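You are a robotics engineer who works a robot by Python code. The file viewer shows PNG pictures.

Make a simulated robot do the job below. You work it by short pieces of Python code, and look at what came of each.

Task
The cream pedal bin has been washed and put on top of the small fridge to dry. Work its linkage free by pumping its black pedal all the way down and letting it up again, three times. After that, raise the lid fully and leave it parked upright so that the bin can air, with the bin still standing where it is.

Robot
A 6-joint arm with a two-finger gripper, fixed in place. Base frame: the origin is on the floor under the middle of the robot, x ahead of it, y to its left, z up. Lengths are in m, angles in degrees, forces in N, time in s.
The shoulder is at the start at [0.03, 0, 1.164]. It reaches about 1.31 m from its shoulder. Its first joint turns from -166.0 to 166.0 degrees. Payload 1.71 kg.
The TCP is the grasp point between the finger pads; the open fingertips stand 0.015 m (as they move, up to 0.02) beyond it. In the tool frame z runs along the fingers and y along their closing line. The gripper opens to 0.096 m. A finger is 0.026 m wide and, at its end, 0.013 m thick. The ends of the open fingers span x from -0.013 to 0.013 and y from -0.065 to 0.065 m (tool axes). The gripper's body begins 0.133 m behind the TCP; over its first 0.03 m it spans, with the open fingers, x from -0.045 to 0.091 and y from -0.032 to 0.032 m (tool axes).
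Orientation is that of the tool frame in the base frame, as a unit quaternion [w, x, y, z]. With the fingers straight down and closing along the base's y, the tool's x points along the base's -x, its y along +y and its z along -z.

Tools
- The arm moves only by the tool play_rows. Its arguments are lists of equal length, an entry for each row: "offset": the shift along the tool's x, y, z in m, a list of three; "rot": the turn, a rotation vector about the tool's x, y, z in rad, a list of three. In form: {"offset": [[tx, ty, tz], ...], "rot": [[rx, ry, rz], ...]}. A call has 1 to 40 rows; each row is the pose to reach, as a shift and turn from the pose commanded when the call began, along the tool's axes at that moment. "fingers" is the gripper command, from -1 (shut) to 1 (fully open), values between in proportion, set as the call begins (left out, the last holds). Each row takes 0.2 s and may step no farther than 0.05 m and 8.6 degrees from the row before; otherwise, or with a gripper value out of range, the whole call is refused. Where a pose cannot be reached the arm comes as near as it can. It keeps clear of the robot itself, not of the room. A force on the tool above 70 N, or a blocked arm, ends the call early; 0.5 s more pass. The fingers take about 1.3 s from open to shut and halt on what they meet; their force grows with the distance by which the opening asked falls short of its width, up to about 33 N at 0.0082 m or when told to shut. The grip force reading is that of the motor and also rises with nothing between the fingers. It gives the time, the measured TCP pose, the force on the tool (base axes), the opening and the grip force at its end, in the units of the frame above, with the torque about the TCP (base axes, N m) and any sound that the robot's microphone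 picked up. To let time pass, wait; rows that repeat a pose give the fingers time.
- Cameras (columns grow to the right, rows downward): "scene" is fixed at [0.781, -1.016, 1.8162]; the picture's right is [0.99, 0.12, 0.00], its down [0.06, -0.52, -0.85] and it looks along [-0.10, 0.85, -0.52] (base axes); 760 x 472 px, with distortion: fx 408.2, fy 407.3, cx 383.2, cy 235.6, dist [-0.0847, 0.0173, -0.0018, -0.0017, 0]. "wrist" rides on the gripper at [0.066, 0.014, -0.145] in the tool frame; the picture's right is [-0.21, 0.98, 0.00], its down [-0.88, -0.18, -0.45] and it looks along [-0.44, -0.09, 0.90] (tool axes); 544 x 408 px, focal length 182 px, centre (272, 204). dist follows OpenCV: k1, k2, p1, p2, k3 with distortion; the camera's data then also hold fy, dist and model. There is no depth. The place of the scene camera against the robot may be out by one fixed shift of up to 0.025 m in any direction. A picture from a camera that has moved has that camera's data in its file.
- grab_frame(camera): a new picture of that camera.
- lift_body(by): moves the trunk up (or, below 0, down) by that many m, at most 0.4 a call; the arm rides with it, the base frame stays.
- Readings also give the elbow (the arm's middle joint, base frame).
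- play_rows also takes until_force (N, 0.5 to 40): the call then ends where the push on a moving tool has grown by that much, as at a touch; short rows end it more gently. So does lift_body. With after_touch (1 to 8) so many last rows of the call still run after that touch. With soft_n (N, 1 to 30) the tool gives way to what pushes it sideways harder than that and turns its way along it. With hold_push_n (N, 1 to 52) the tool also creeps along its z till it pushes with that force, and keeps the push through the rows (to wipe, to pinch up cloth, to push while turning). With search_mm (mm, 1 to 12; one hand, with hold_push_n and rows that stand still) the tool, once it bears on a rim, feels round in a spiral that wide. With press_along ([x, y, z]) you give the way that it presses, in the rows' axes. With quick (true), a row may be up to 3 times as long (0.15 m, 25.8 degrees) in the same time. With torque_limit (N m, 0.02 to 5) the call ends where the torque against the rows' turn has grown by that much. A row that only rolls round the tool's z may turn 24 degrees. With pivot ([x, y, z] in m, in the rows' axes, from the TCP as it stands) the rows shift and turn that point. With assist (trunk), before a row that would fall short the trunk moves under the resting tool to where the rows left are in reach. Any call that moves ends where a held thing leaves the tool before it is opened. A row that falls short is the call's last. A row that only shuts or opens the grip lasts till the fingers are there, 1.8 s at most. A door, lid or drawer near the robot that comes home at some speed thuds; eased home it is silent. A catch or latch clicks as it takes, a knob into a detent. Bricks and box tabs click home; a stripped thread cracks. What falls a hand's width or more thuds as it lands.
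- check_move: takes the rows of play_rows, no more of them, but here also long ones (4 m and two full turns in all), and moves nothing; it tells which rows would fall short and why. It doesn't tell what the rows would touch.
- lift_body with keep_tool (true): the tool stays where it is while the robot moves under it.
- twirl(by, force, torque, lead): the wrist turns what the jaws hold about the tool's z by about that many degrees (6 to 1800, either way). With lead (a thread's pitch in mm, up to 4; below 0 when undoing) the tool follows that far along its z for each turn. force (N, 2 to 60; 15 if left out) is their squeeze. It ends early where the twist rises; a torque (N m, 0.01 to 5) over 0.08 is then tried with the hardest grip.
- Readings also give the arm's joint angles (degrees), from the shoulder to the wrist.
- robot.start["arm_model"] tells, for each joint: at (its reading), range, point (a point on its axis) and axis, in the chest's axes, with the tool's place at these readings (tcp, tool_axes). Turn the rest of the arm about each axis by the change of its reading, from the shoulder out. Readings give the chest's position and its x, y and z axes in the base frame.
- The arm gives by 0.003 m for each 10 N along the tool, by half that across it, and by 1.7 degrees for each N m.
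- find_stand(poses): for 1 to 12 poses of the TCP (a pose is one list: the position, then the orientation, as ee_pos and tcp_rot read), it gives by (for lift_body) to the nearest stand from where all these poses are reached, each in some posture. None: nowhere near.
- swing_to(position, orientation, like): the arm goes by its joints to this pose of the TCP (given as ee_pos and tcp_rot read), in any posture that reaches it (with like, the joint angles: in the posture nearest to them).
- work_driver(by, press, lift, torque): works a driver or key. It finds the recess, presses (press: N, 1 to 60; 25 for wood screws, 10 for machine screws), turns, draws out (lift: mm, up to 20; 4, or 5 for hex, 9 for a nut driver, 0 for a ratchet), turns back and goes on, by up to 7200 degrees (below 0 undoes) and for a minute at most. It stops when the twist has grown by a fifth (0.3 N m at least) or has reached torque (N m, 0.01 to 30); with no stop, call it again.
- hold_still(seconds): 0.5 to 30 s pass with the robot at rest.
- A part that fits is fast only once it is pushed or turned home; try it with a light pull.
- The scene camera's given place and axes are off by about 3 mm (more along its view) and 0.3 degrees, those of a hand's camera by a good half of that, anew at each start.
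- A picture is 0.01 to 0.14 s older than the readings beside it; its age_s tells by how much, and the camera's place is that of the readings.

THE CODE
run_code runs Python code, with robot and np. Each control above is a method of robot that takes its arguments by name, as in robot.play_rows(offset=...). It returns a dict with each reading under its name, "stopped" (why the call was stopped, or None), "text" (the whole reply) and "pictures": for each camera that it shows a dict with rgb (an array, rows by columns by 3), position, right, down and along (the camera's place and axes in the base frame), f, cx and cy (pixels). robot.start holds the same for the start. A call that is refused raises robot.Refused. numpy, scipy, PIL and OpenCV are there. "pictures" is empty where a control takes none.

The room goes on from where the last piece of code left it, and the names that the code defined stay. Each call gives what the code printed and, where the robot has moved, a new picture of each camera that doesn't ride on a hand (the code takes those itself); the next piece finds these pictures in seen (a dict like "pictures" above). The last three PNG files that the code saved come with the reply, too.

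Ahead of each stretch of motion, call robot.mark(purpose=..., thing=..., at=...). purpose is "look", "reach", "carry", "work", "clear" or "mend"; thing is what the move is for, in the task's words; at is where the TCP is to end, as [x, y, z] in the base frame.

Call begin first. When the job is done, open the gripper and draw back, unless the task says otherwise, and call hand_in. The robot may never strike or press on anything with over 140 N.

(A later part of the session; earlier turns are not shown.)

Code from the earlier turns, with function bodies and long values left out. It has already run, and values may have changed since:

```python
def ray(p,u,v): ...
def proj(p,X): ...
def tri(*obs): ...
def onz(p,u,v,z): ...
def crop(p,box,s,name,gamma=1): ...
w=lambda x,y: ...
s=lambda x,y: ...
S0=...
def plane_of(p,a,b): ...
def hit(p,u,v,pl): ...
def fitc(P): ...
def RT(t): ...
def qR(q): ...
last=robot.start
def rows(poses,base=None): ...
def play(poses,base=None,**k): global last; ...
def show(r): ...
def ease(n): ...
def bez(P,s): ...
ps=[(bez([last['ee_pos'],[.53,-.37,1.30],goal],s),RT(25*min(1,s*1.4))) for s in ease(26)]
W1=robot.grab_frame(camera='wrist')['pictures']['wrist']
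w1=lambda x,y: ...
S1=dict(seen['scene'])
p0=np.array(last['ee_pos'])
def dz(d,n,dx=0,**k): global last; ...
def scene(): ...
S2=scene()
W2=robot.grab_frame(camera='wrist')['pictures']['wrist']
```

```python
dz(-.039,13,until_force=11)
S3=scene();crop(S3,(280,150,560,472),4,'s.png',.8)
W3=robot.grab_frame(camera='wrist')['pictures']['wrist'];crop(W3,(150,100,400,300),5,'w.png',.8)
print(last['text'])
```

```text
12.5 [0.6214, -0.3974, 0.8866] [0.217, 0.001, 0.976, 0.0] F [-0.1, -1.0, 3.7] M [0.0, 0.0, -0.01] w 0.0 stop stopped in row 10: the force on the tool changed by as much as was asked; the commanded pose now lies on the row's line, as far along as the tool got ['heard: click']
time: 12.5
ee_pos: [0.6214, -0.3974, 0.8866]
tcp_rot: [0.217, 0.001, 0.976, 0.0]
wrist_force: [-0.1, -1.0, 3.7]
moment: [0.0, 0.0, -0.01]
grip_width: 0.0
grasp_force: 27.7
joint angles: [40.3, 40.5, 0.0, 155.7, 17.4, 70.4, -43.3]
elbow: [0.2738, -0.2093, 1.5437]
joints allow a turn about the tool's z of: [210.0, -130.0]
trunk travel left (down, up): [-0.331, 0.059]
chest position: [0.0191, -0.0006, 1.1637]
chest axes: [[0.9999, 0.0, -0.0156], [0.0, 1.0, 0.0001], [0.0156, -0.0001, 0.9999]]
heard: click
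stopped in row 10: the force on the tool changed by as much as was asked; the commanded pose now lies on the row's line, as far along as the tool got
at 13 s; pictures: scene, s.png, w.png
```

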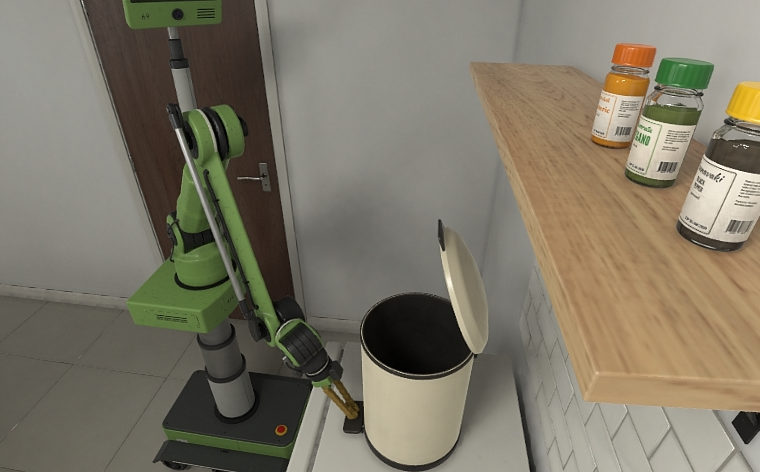

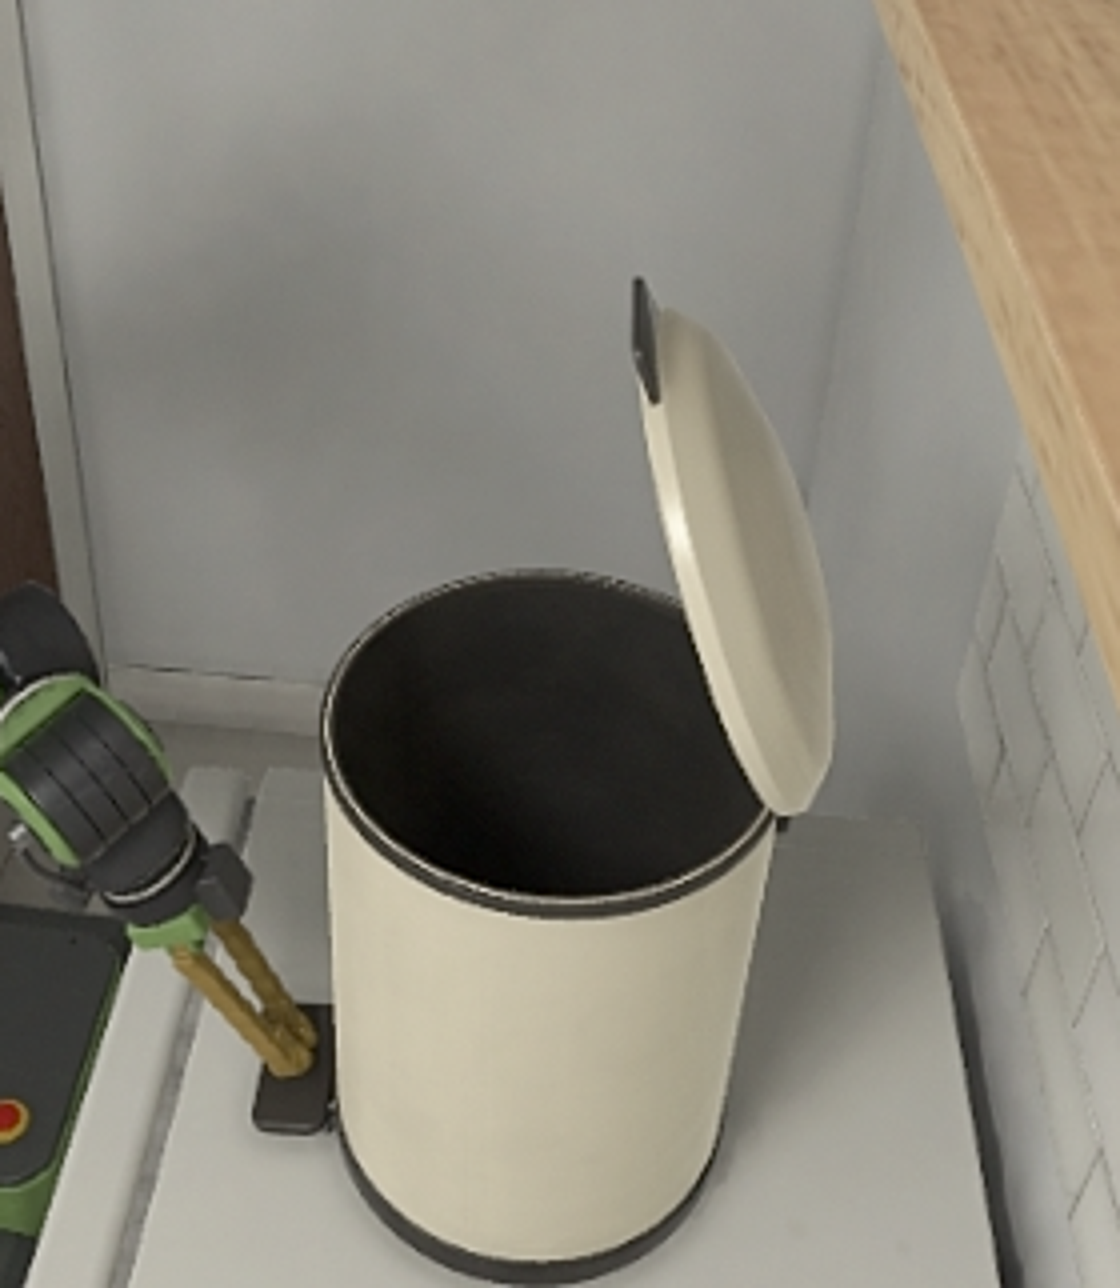

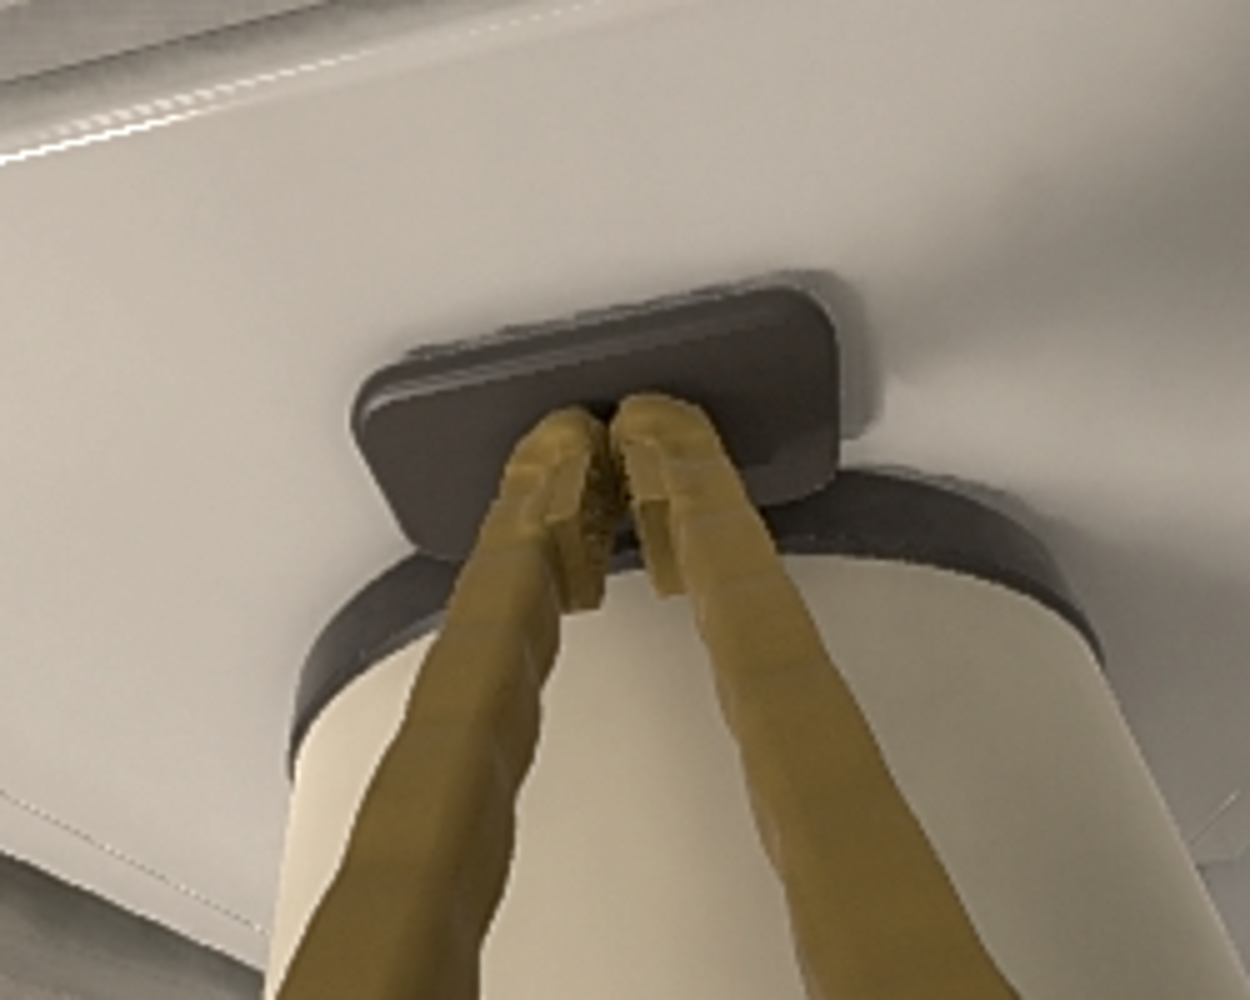

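```python
dz(-.0045,2)
S4=scene();crop(S4,(280,150,560,472),4,'s.png',.8)
```

```text
13.2 [0.6224, -0.3966, 0.8848] [0.22, 0.0, 0.975, -0.001] F [4.1, 0.9, 22.9] M [0.03, -0.11, -0.02] w 0.0 stop None []
at 13 s; pictures: scene, s.png
```

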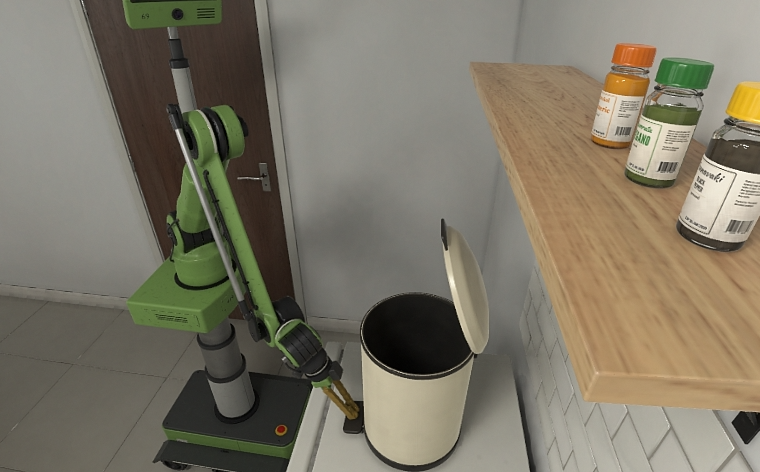

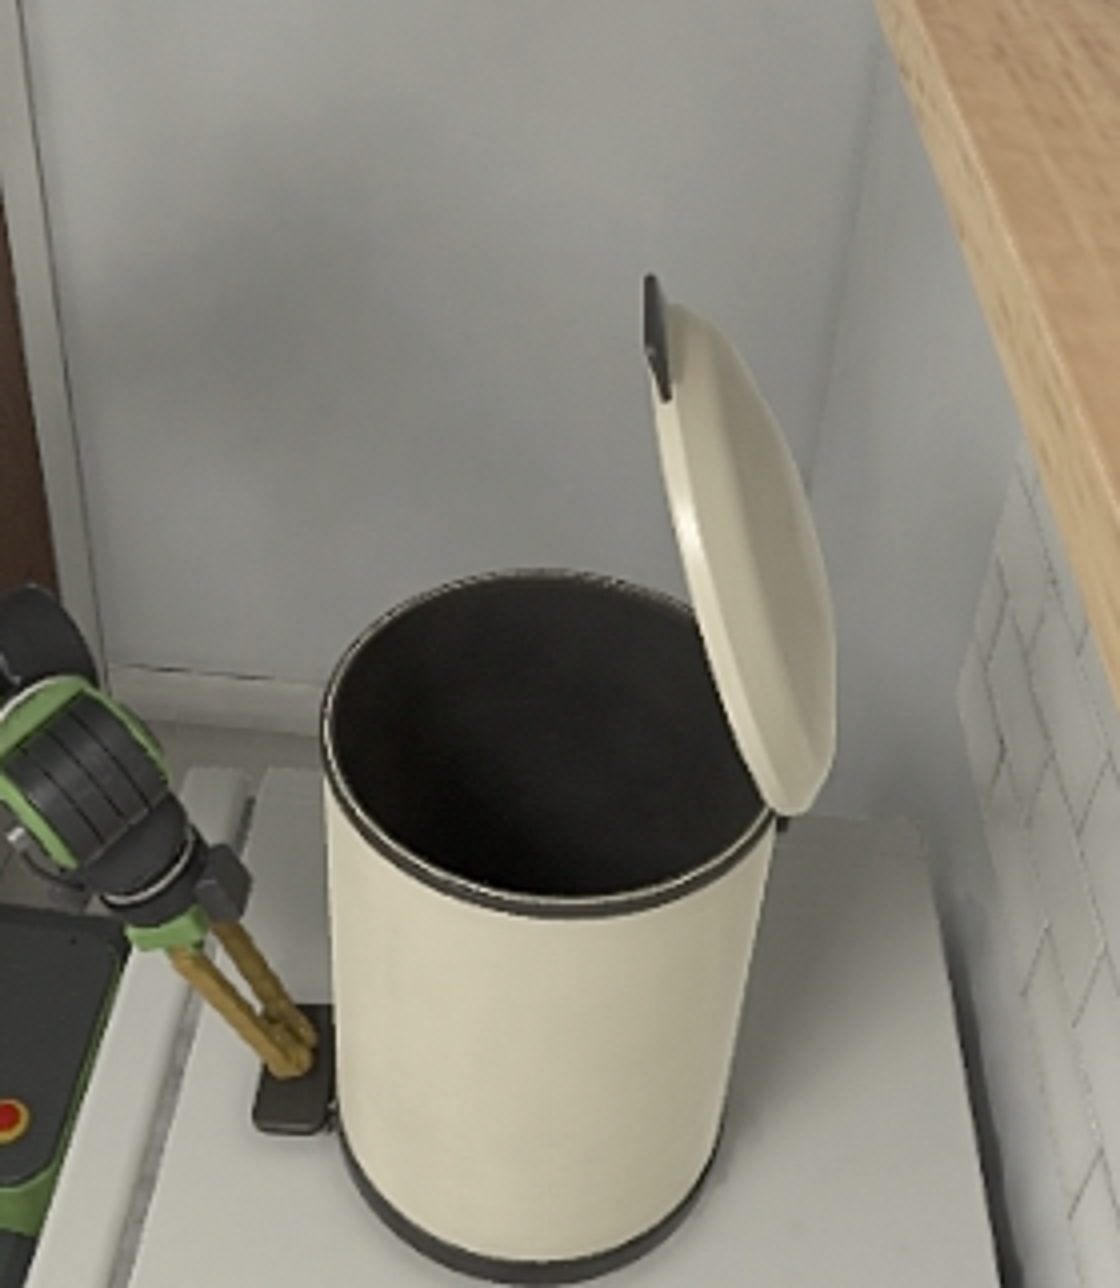

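```python
def stroke(d,n=11,**k):
    global last
    Rc=RT(25).inv()
    t=np.arange(1,n+1)/n; e=.5*t+.5*ease(n)
    last=robot.play_rows(offset=[Rc.apply([0,0,d*i]).tolist() for i in e],rot=[[0,0,0]]*n,**k);show(last);return last
robot.mark(purpose='work',thing='black pedal',at=[.623,-.397,.926])
stroke(.046)
S5=scene();crop(S5,(280,150,560,472),4,'s.png',.8)
W5=robot.grab_frame(camera='wrist')['pictures']['wrist'];crop(W5,(150,100,400,300),5,'w.png',.8)
```

```text
15.9 [0.622, -0.3958, 0.9284] [0.217, 0.0, 0.976, -0.001] F [-0.5, 0.1, 0.0] M [0.05, 0.0, -0.01] w 0.0 stop None ['heard: thud']
at 16 s; pictures: scene, s.png, w.png
```

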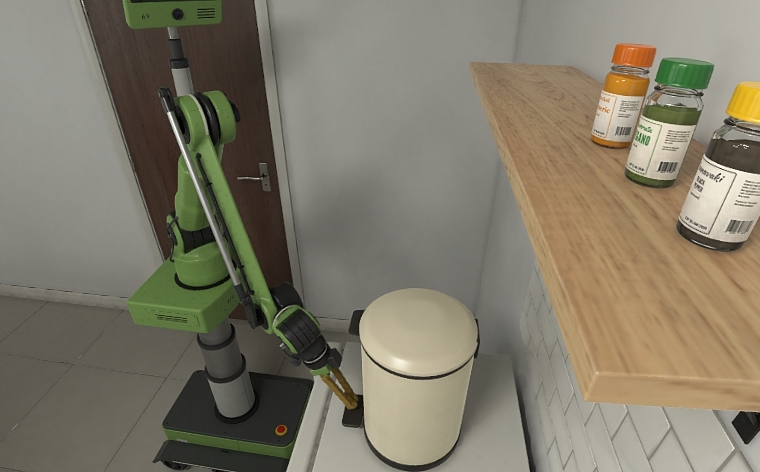

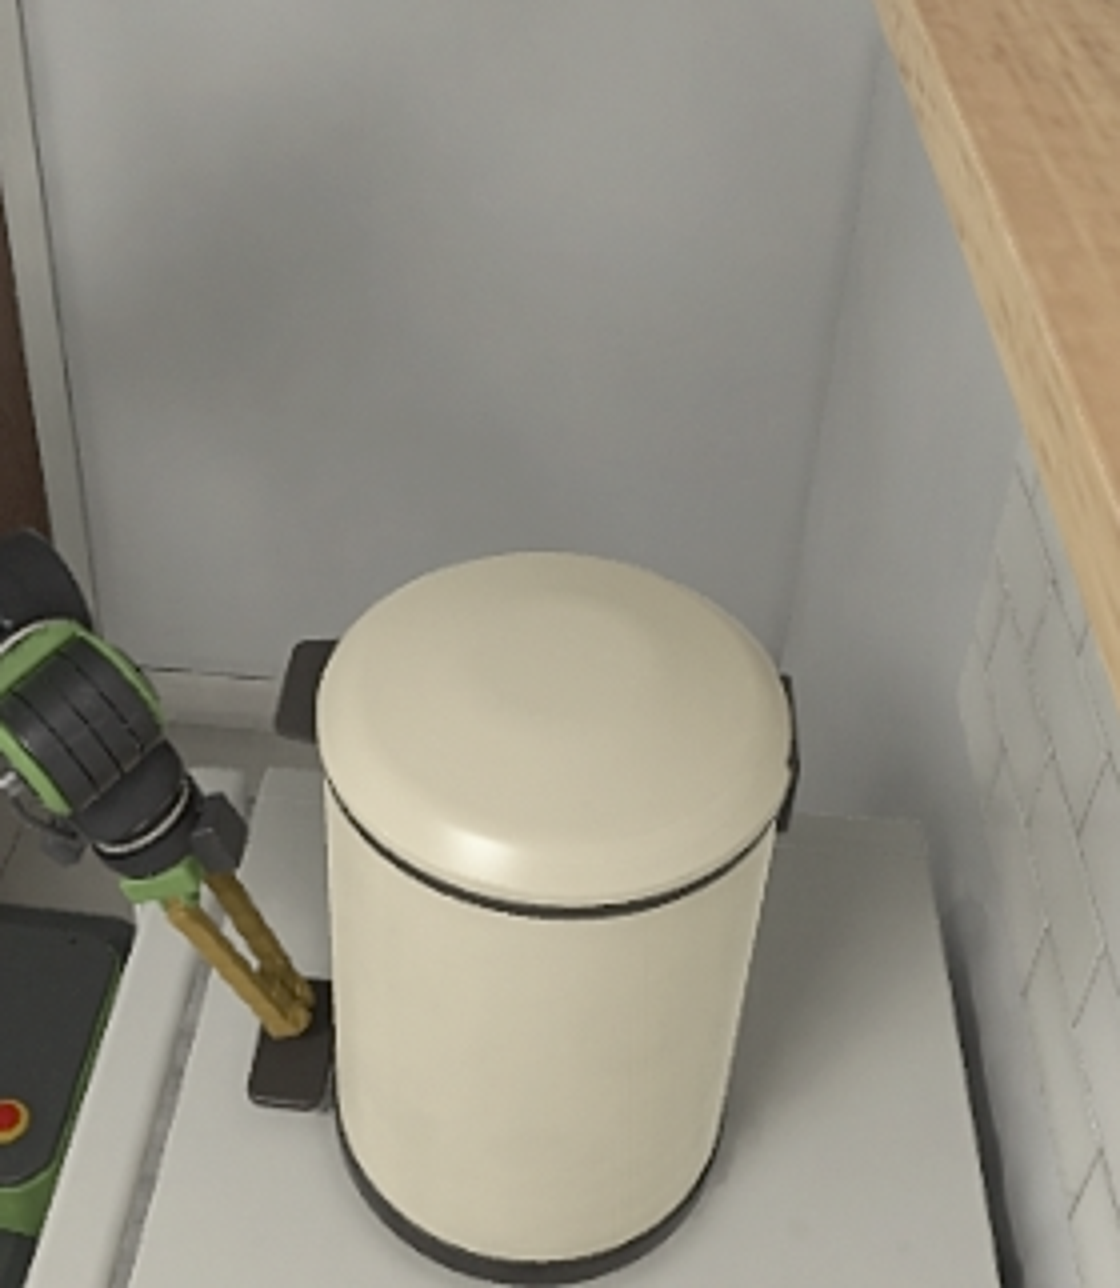

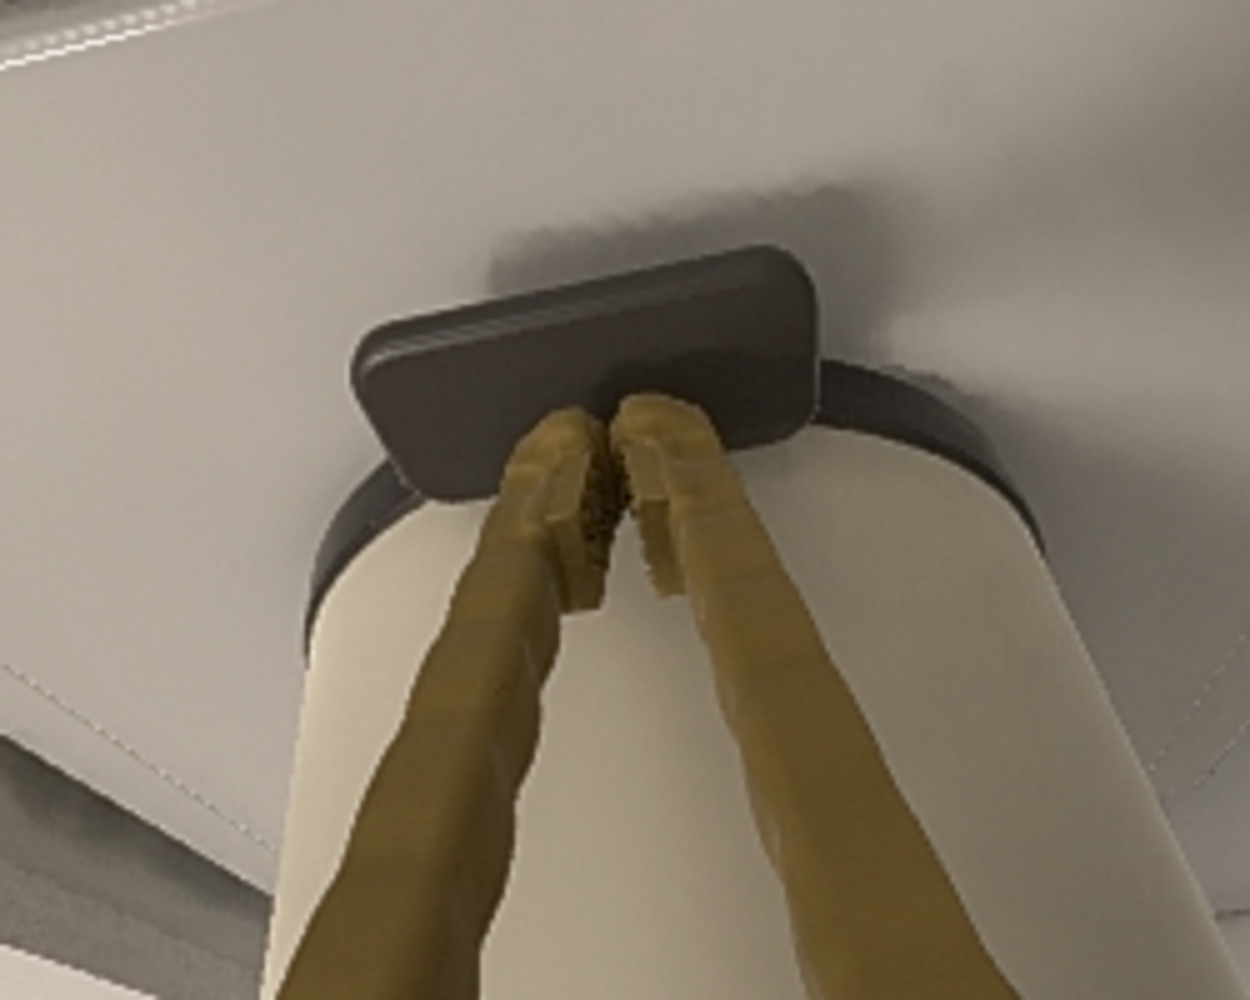

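```python
def release():
    global last
    Rc=RT(25).inv()
    zs=[3,7,11,15,18.5,21.5,24,25.7,27,28.1,29.1,30.1,31.1,32.1,33.3,35,38,42,44]
    last=robot.play_rows(offset=[Rc.apply([0,0,z/1000]).tolist() for z in zs],rot=[[0,0,0]]*len(zs));show(last)
robot.mark(purpose='work',thing='black pedal',at=[.622,-.397,.885])
stroke(-.046)
crop(scene(),(280,150,560,472),3,'s.png',.8)
if last['wrist_force'][2]>14:
    robot.mark(purpose='work',thing='black pedal',at=[.622,-.397,.926])
    release()
```

```text
18.3 [0.6225, -0.3975, 0.8862] [0.221, 0.001, 0.975, -0.002] F [4.8, -1.1, 15.2] M [-0.01, -0.14, 0.02] w 0.0 stop None ['heard: click']
22.4 [0.6222, -0.396, 0.9263] [0.217, -0.001, 0.976, 0.0] F [0.2, 0.0, 0.3] M [-0.02, 0.02, 0.02] w 0.0 stop None ['heard: thud']
at 22 s; pictures: scene, s.png
```

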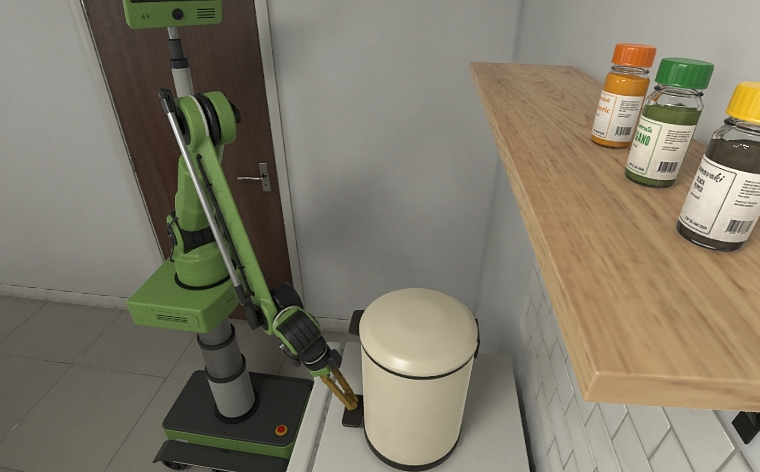

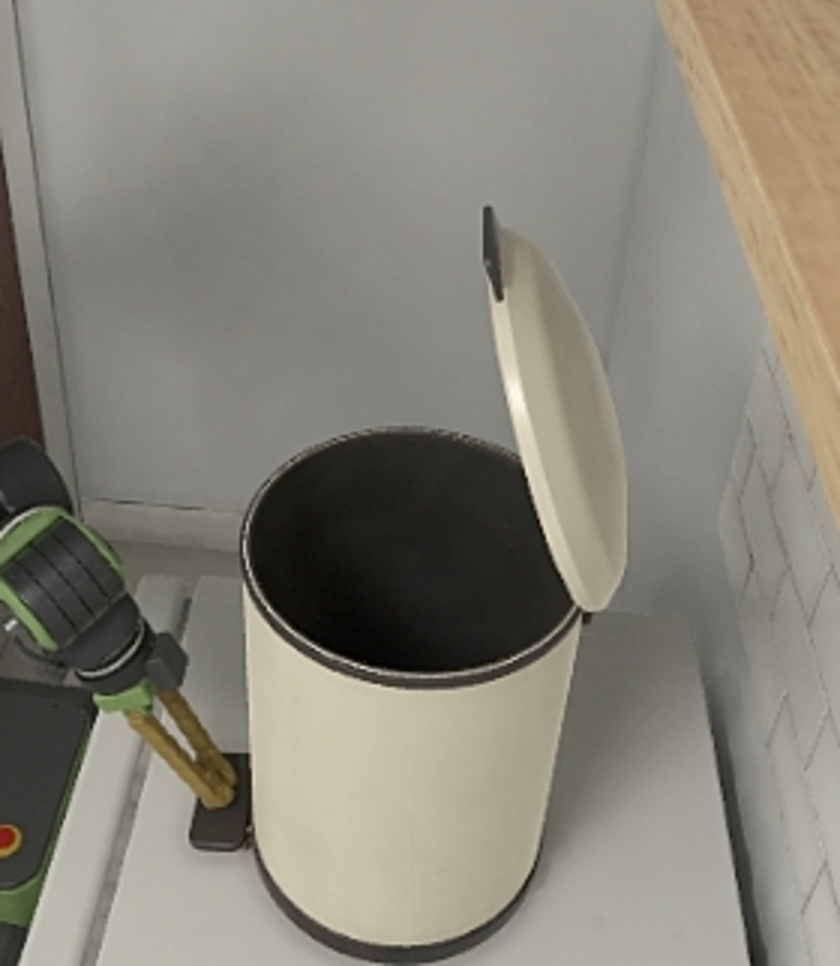

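```python
robot.mark(purpose='work',thing='black pedal',at=[.622,-.397,.885])
stroke(-.0445)
S6=scene();crop(S6,(280,150,560,472),3,'s.png',.8)
if last['wrist_force'][2]>12:
    robot.mark(purpose='work',thing='black pedal',at=[.622,-.397,.926])
    zs=[3,7,11,15,18.5,21.5,24,26,27.5,28.6,29.5,30.3,31.1,31.9,32.7,33.5,34.3,35.1,36,37,38.5,41,44]
    last=robot.play_rows(offset=[RT(25).inv().apply([0,0,z/1000]).tolist() for z in zs],rot=[[0,0,0]]*len(zs));show(last)
def ony(p,u,v,y):
    o,d=ray(p,u,v);return (o+d*(y-o[1])/d[1]).round(4)
for y in(-.4296,-.432):
    print(ony(*s(387,345),y),ony(S2,280+279/4-.5,170+583/4-.5,y),ony(S4,280+648/4-.5,150+346/4-.5,y))
print(ony(*s(432,160),-.362),ony(S2,280+302/4-.5,170+492/4-.5,-.362),ony(S4,280+650/4-.5,150+273/4-.5,-.362))
```

```text
24.8 [0.6215, -0.3993, 0.8858] [0.219, 0.001, 0.976, -0.003] F [3.1, -6.2, 18.4] M [-0.1, -0.1, 0.01] w 0.0 stop None ['heard: click']
29.7 [0.6218, -0.3983, 0.9257] [0.218, 0.0, 0.976, 0.0] F [1.0, 0.3, -0.2] M [-0.02, -0.02, -0.01] w 0.0 stop None []
[ 0.6363 -0.4296  1.2074] [ 0.6413 -0.4296  1.2558] [ 0.8068 -0.4296  1.4521]
[ 0.6368 -0.432   1.2099] [ 0.6419 -0.432   1.2581] [ 0.8066 -0.432   1.4535]
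[ 0.6355 -0.362   1.21  ] [ 0.6406 -0.362   1.2583] [ 0.8077 -0.362   1.4497]
at 30 s; pictures: scene, s.png
```

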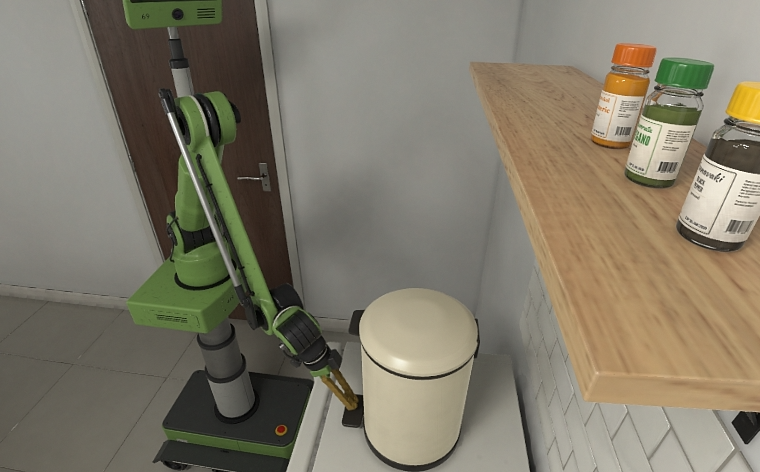

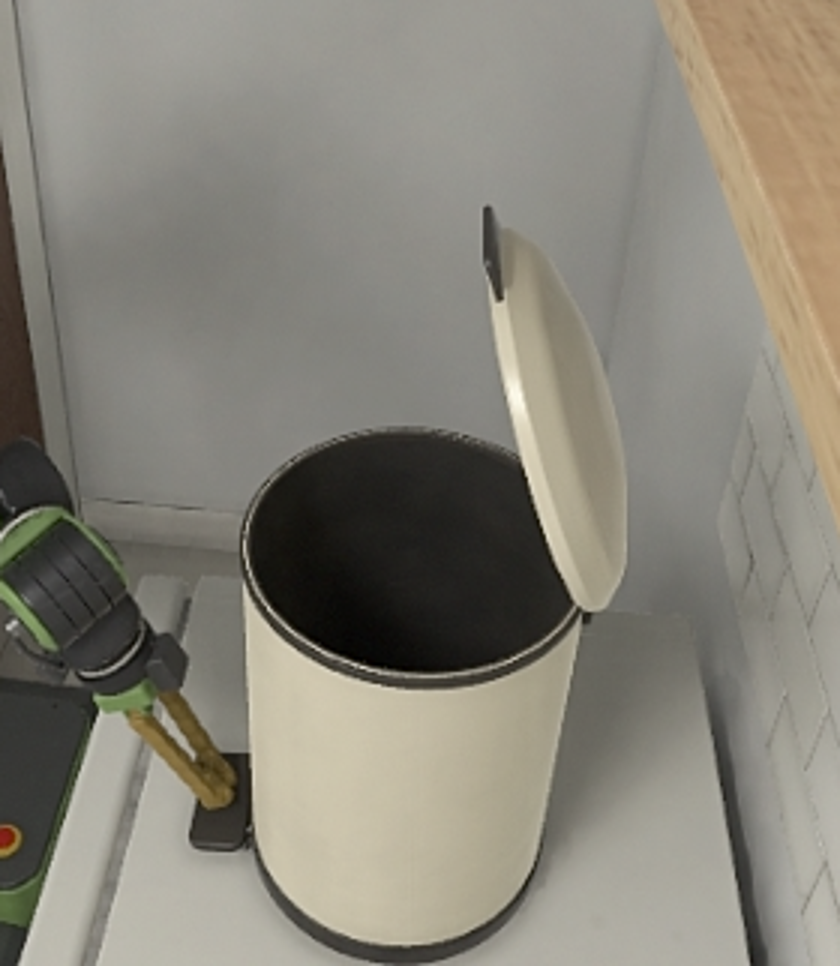

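```python
p0=np.array(last['ee_pos'])
goal=[.612,-.397,1.172]
ps=[(bez([p0,[.60,-.397,1.02],[.575,-.397,1.15],goal],s_),RT(25+65*s_)) for s_ in ease(15)]
print(robot.check_move(**rows(ps))['text'])
robot.mark(purpose='reach',thing='lid',at=[.634,-.397,1.185])
play(ps);print(last['joint angles'])
S7=scene();crop(S7,(300,270,420,380),9,'s.png',.8)
W7=robot.grab_frame(camera='wrist')['pictures']['wrist'];crop(W7,(150,100,400,300),5,'w.png',.7)
```

```text
every row is in reach
33.2 [0.6129, -0.397, 1.1705] [0.706, 0.001, 0.708, -0.001] F [0.1, 0.4, 0.0] M [0.0, -0.06, -0.02] w 0.0 stop None []
[51.7, 27.9, 0.0, 158.3, 91.0, 51.6, -90.6]
at 33 s; pictures: scene, s.png, w.png
```

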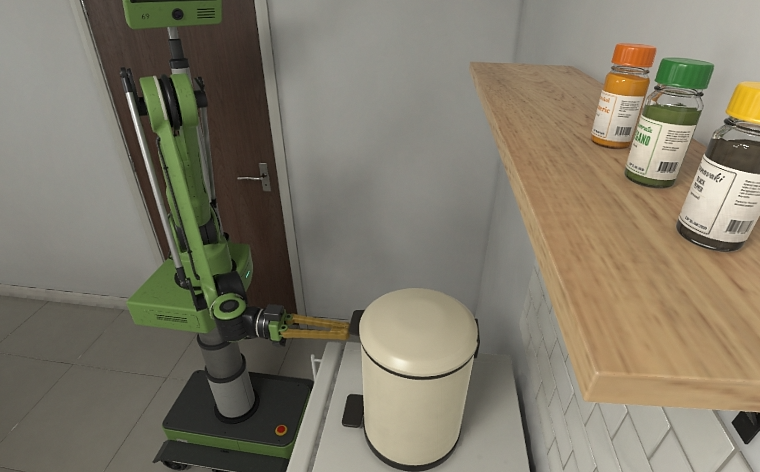

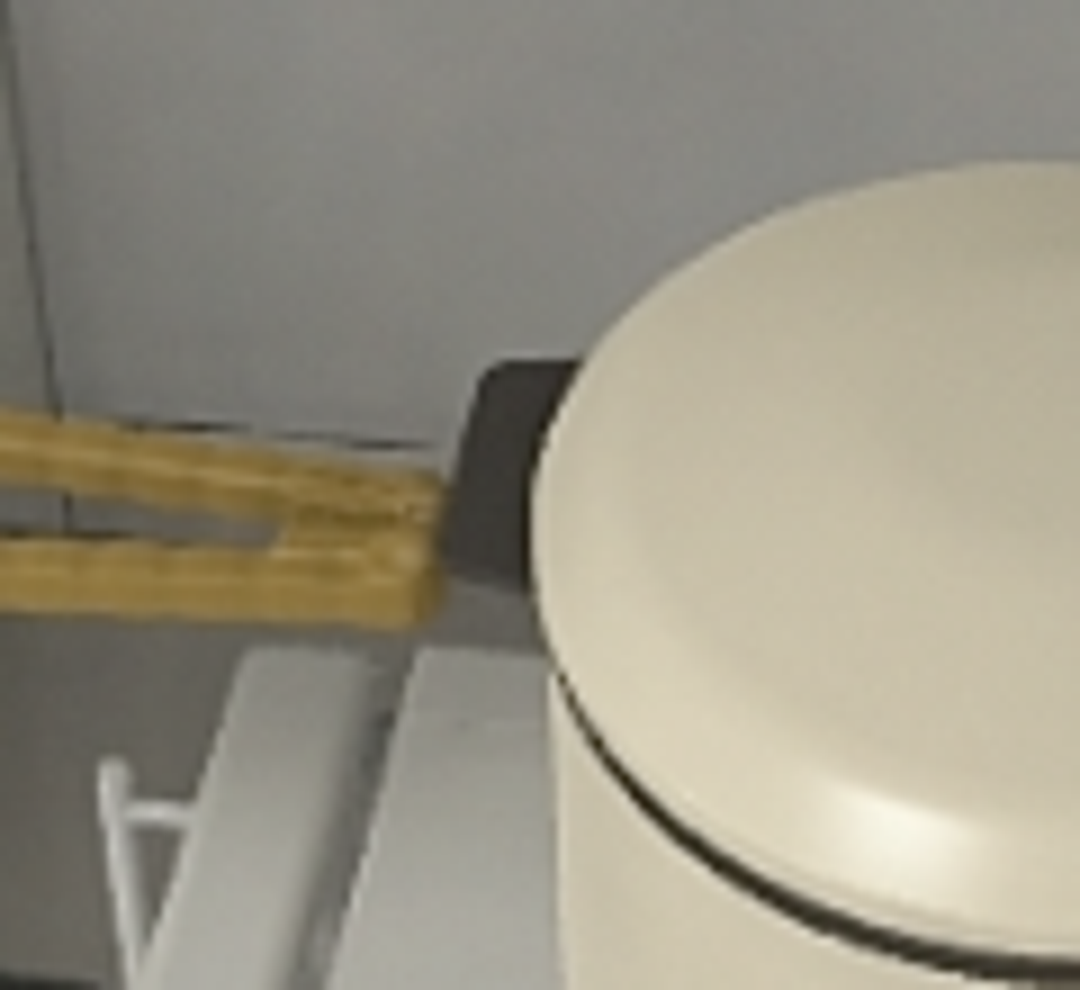

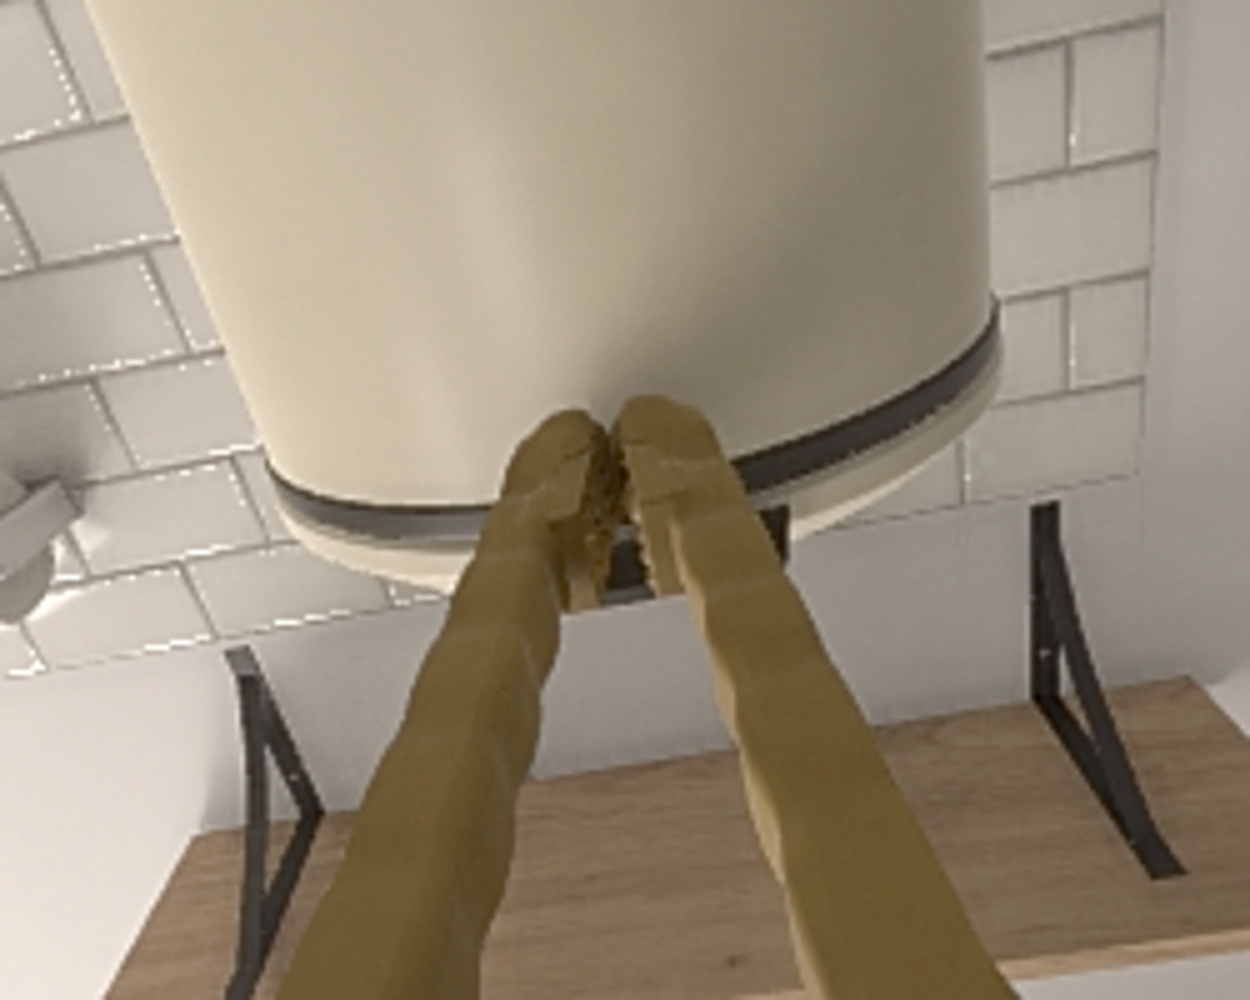

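```python
w7=lambda x,y:(W7,150+x/5-.5,100+y/5-.5)
print(tri(w7(790,570),s(432,160)))
def onx(p,u,v,x):
    o,d=ray(p,u,v);return (o+d*(x-o[0])/d[0]).round(4)
print('tab front under/top',onx(*w7(625,590),.636),onx(*w7(625,603),.636),'root',onx(*w7(788,505),.66))
s7=lambda x,y:(S7,300+x/9-.5,270+y/9-.5)
print('tip',onz(*s7(440,560),1.18),'lid edge',onz(*s7(536,475),1.215),'tab edge',onz(*s7(458,470),1.21))
ring=[(322,730),(345,665),(420,600),(540,570),(640,582),(335,790),(400,858),(480,890),(570,898),(680,877),(750,828)]
for z in(1.2,1.205):print(fitc(np.array([onz(S4,280+x/4-.5,150+y/4-.5,z) for x,y in ring])))
H=np.array([.898,-.397,1.205])
def lidpose(th,r=None,t=None):
    if t is None:t=90-20*np.clip(th/95,0,1)
    if r is None:r=.248-.006*np.clip(th/20,0,1)
    a=np.radians(th);c=H+r*np.array([-np.cos(a),0,np.sin(a)])
    return c-RT(t).apply([-.012,0,.015]),RT(t)
for th in(0,30,60,90,100):print(th,lidpose(th)[0].round(3))
print(robot.check_move(**rows([lidpose(t) for t in range(0,111,5)]))['text'])
```

```text
(array([ 0.6369, -0.364 ,  1.2084]), [0.0029, 0.0029])
tab front under/top [ 0.636  -0.4008  1.2027] [ 0.636  -0.4015  1.2059] root [ 0.66   -0.3617  1.202 ]
tip [ 0.6302 -0.4001  1.18  ] lid edge [ 0.6553 -0.4047  1.215 ] tab edge [ 0.6359 -0.4002  1.21  ]
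(array([ 0.7769, -0.3936,  0.1198]), np.float64(0.0037))
(array([ 0.7769, -0.3987,  0.1188]), np.float64(0.0037))
0 [ 0.635 -0.397  1.193]
30 [ 0.672 -0.397  1.316]
60 [ 0.76  -0.397  1.406]
90 [ 0.88  -0.397  1.441]
100 [ 0.922 -0.397  1.437]
every row is in reach
at 33 s; pictures: scene
```

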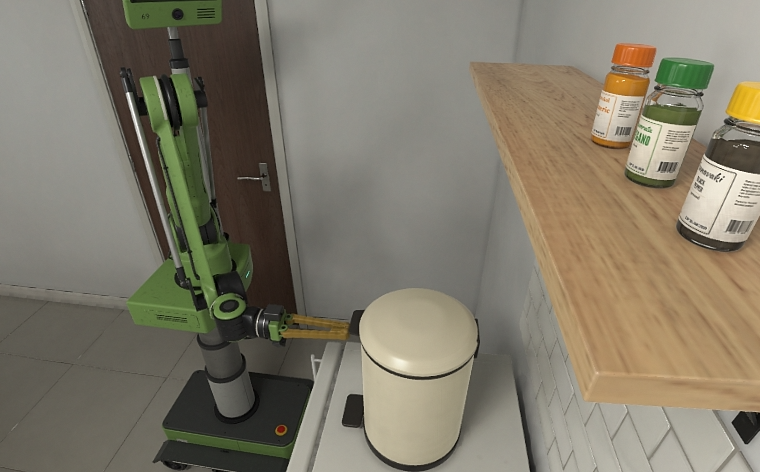

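```python
robot.mark(purpose='work',thing='lid',at=[.90,-.397,1.44])
ps=[([.620,-.397,1.172],RT(90)),([.629,-.397,1.176],RT(90)),([.633,-.397,1.183],RT(90)),([.634,-.397,1.191],RT(90))]+[lidpose(t) for t in(2,5,9,13,17,21,24,26)]
play(ps)
S8=scene();crop(S8,(280,200,520,400),5,'s.png',.8)
W8=robot.grab_frame(camera='wrist')['pictures']['wrist'];crop(W8,(150,100,400,300),5,'w.png',.7)
```

```text
35.9 [0.6644, -0.3956, 1.302] [0.67, -0.001, 0.742, 0.0] F [-1.9, -0.1, 0.0] M [0.01, -0.02, 0.0] w 0.0 stop None []
at 36 s; pictures: scene, s.png, w.png
```

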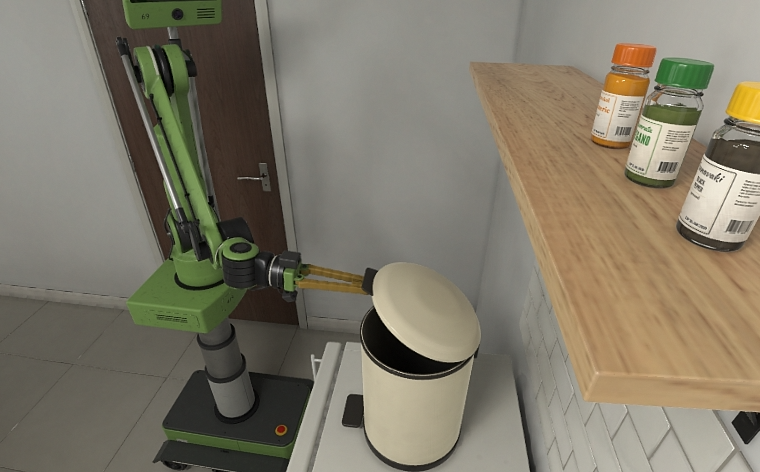

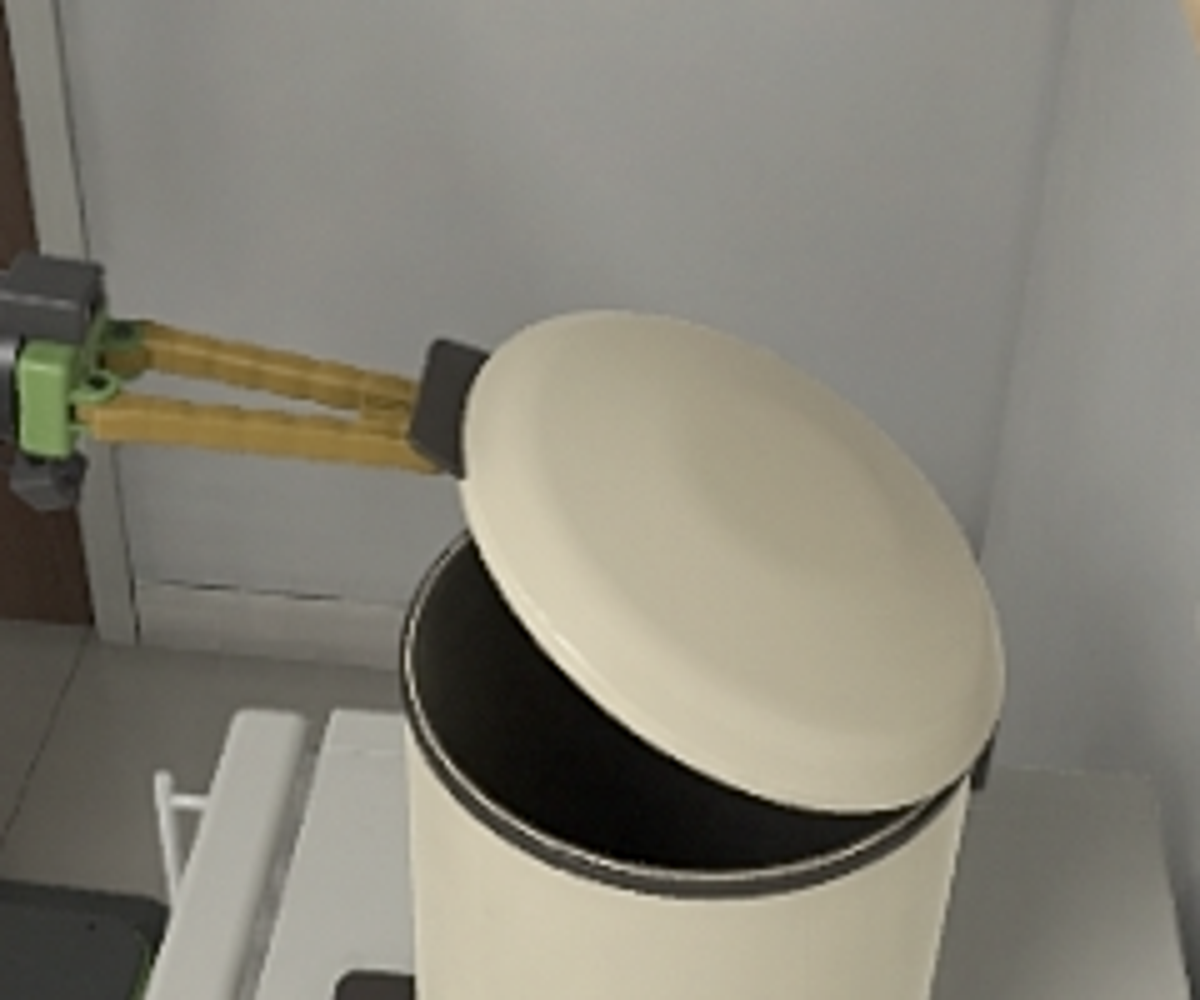

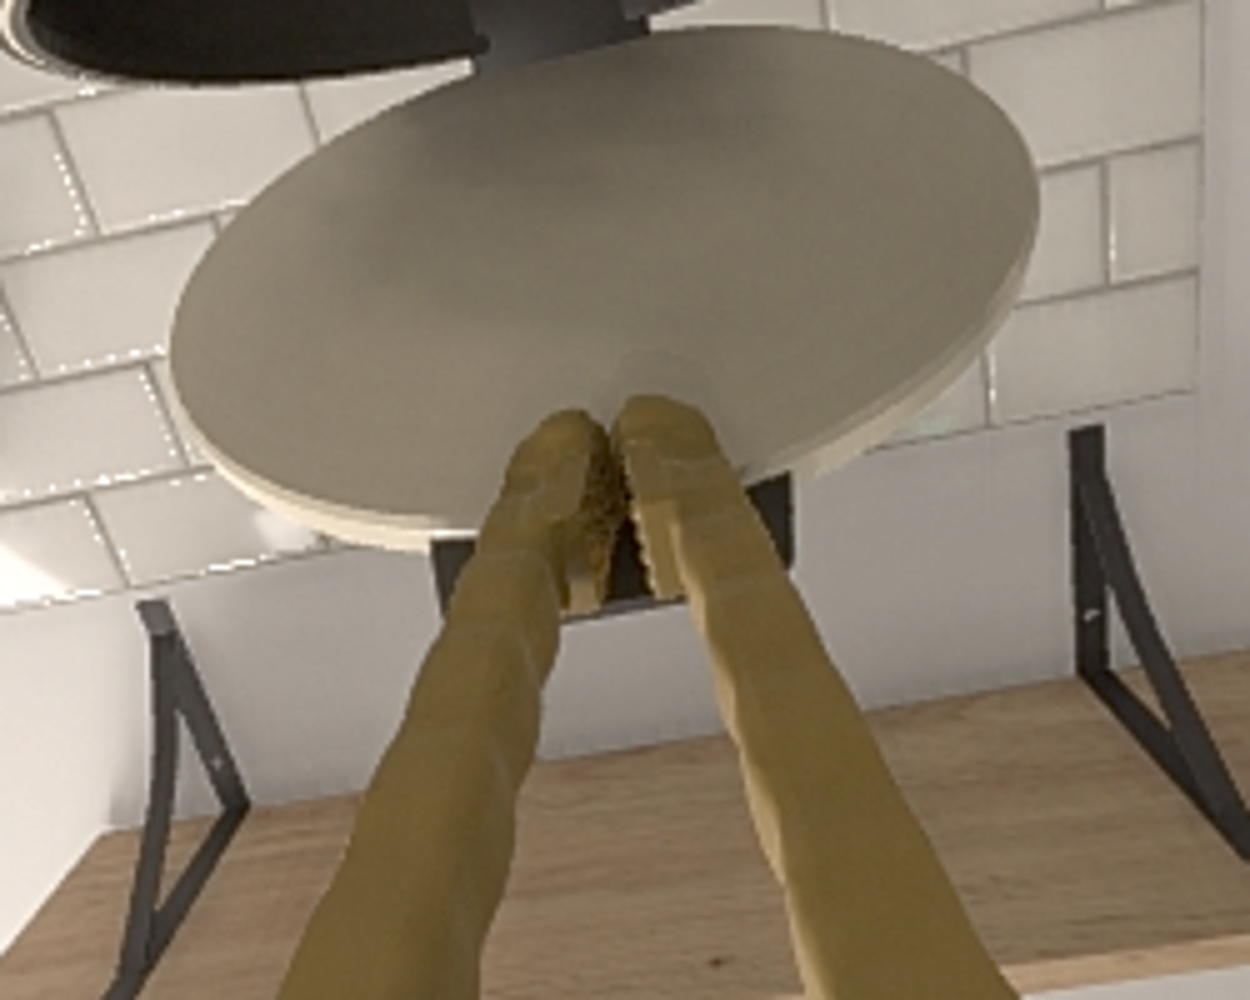

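```python
play([lidpose(26+56*s_) for s_ in .5*ease(13)+.5*np.arange(1,14)/13],base=lidpose(26))
S9=scene();crop(S9,(330,170,550,400),5,'s.png',.8)
W9=robot.grab_frame(camera='wrist')['pictures']['wrist'];crop(W9,(0,0,544,408),2,'w.png',.7)
```

```text
39.5 [0.8493, -0.3951, 1.4393] [0.595, -0.003, 0.804, -0.001] F [-0.4, 0.6, 0.3] M [0.01, 0.0, -0.01] w 0.0 stop None []
at 40 s; pictures: scene, s.png, w.png
```

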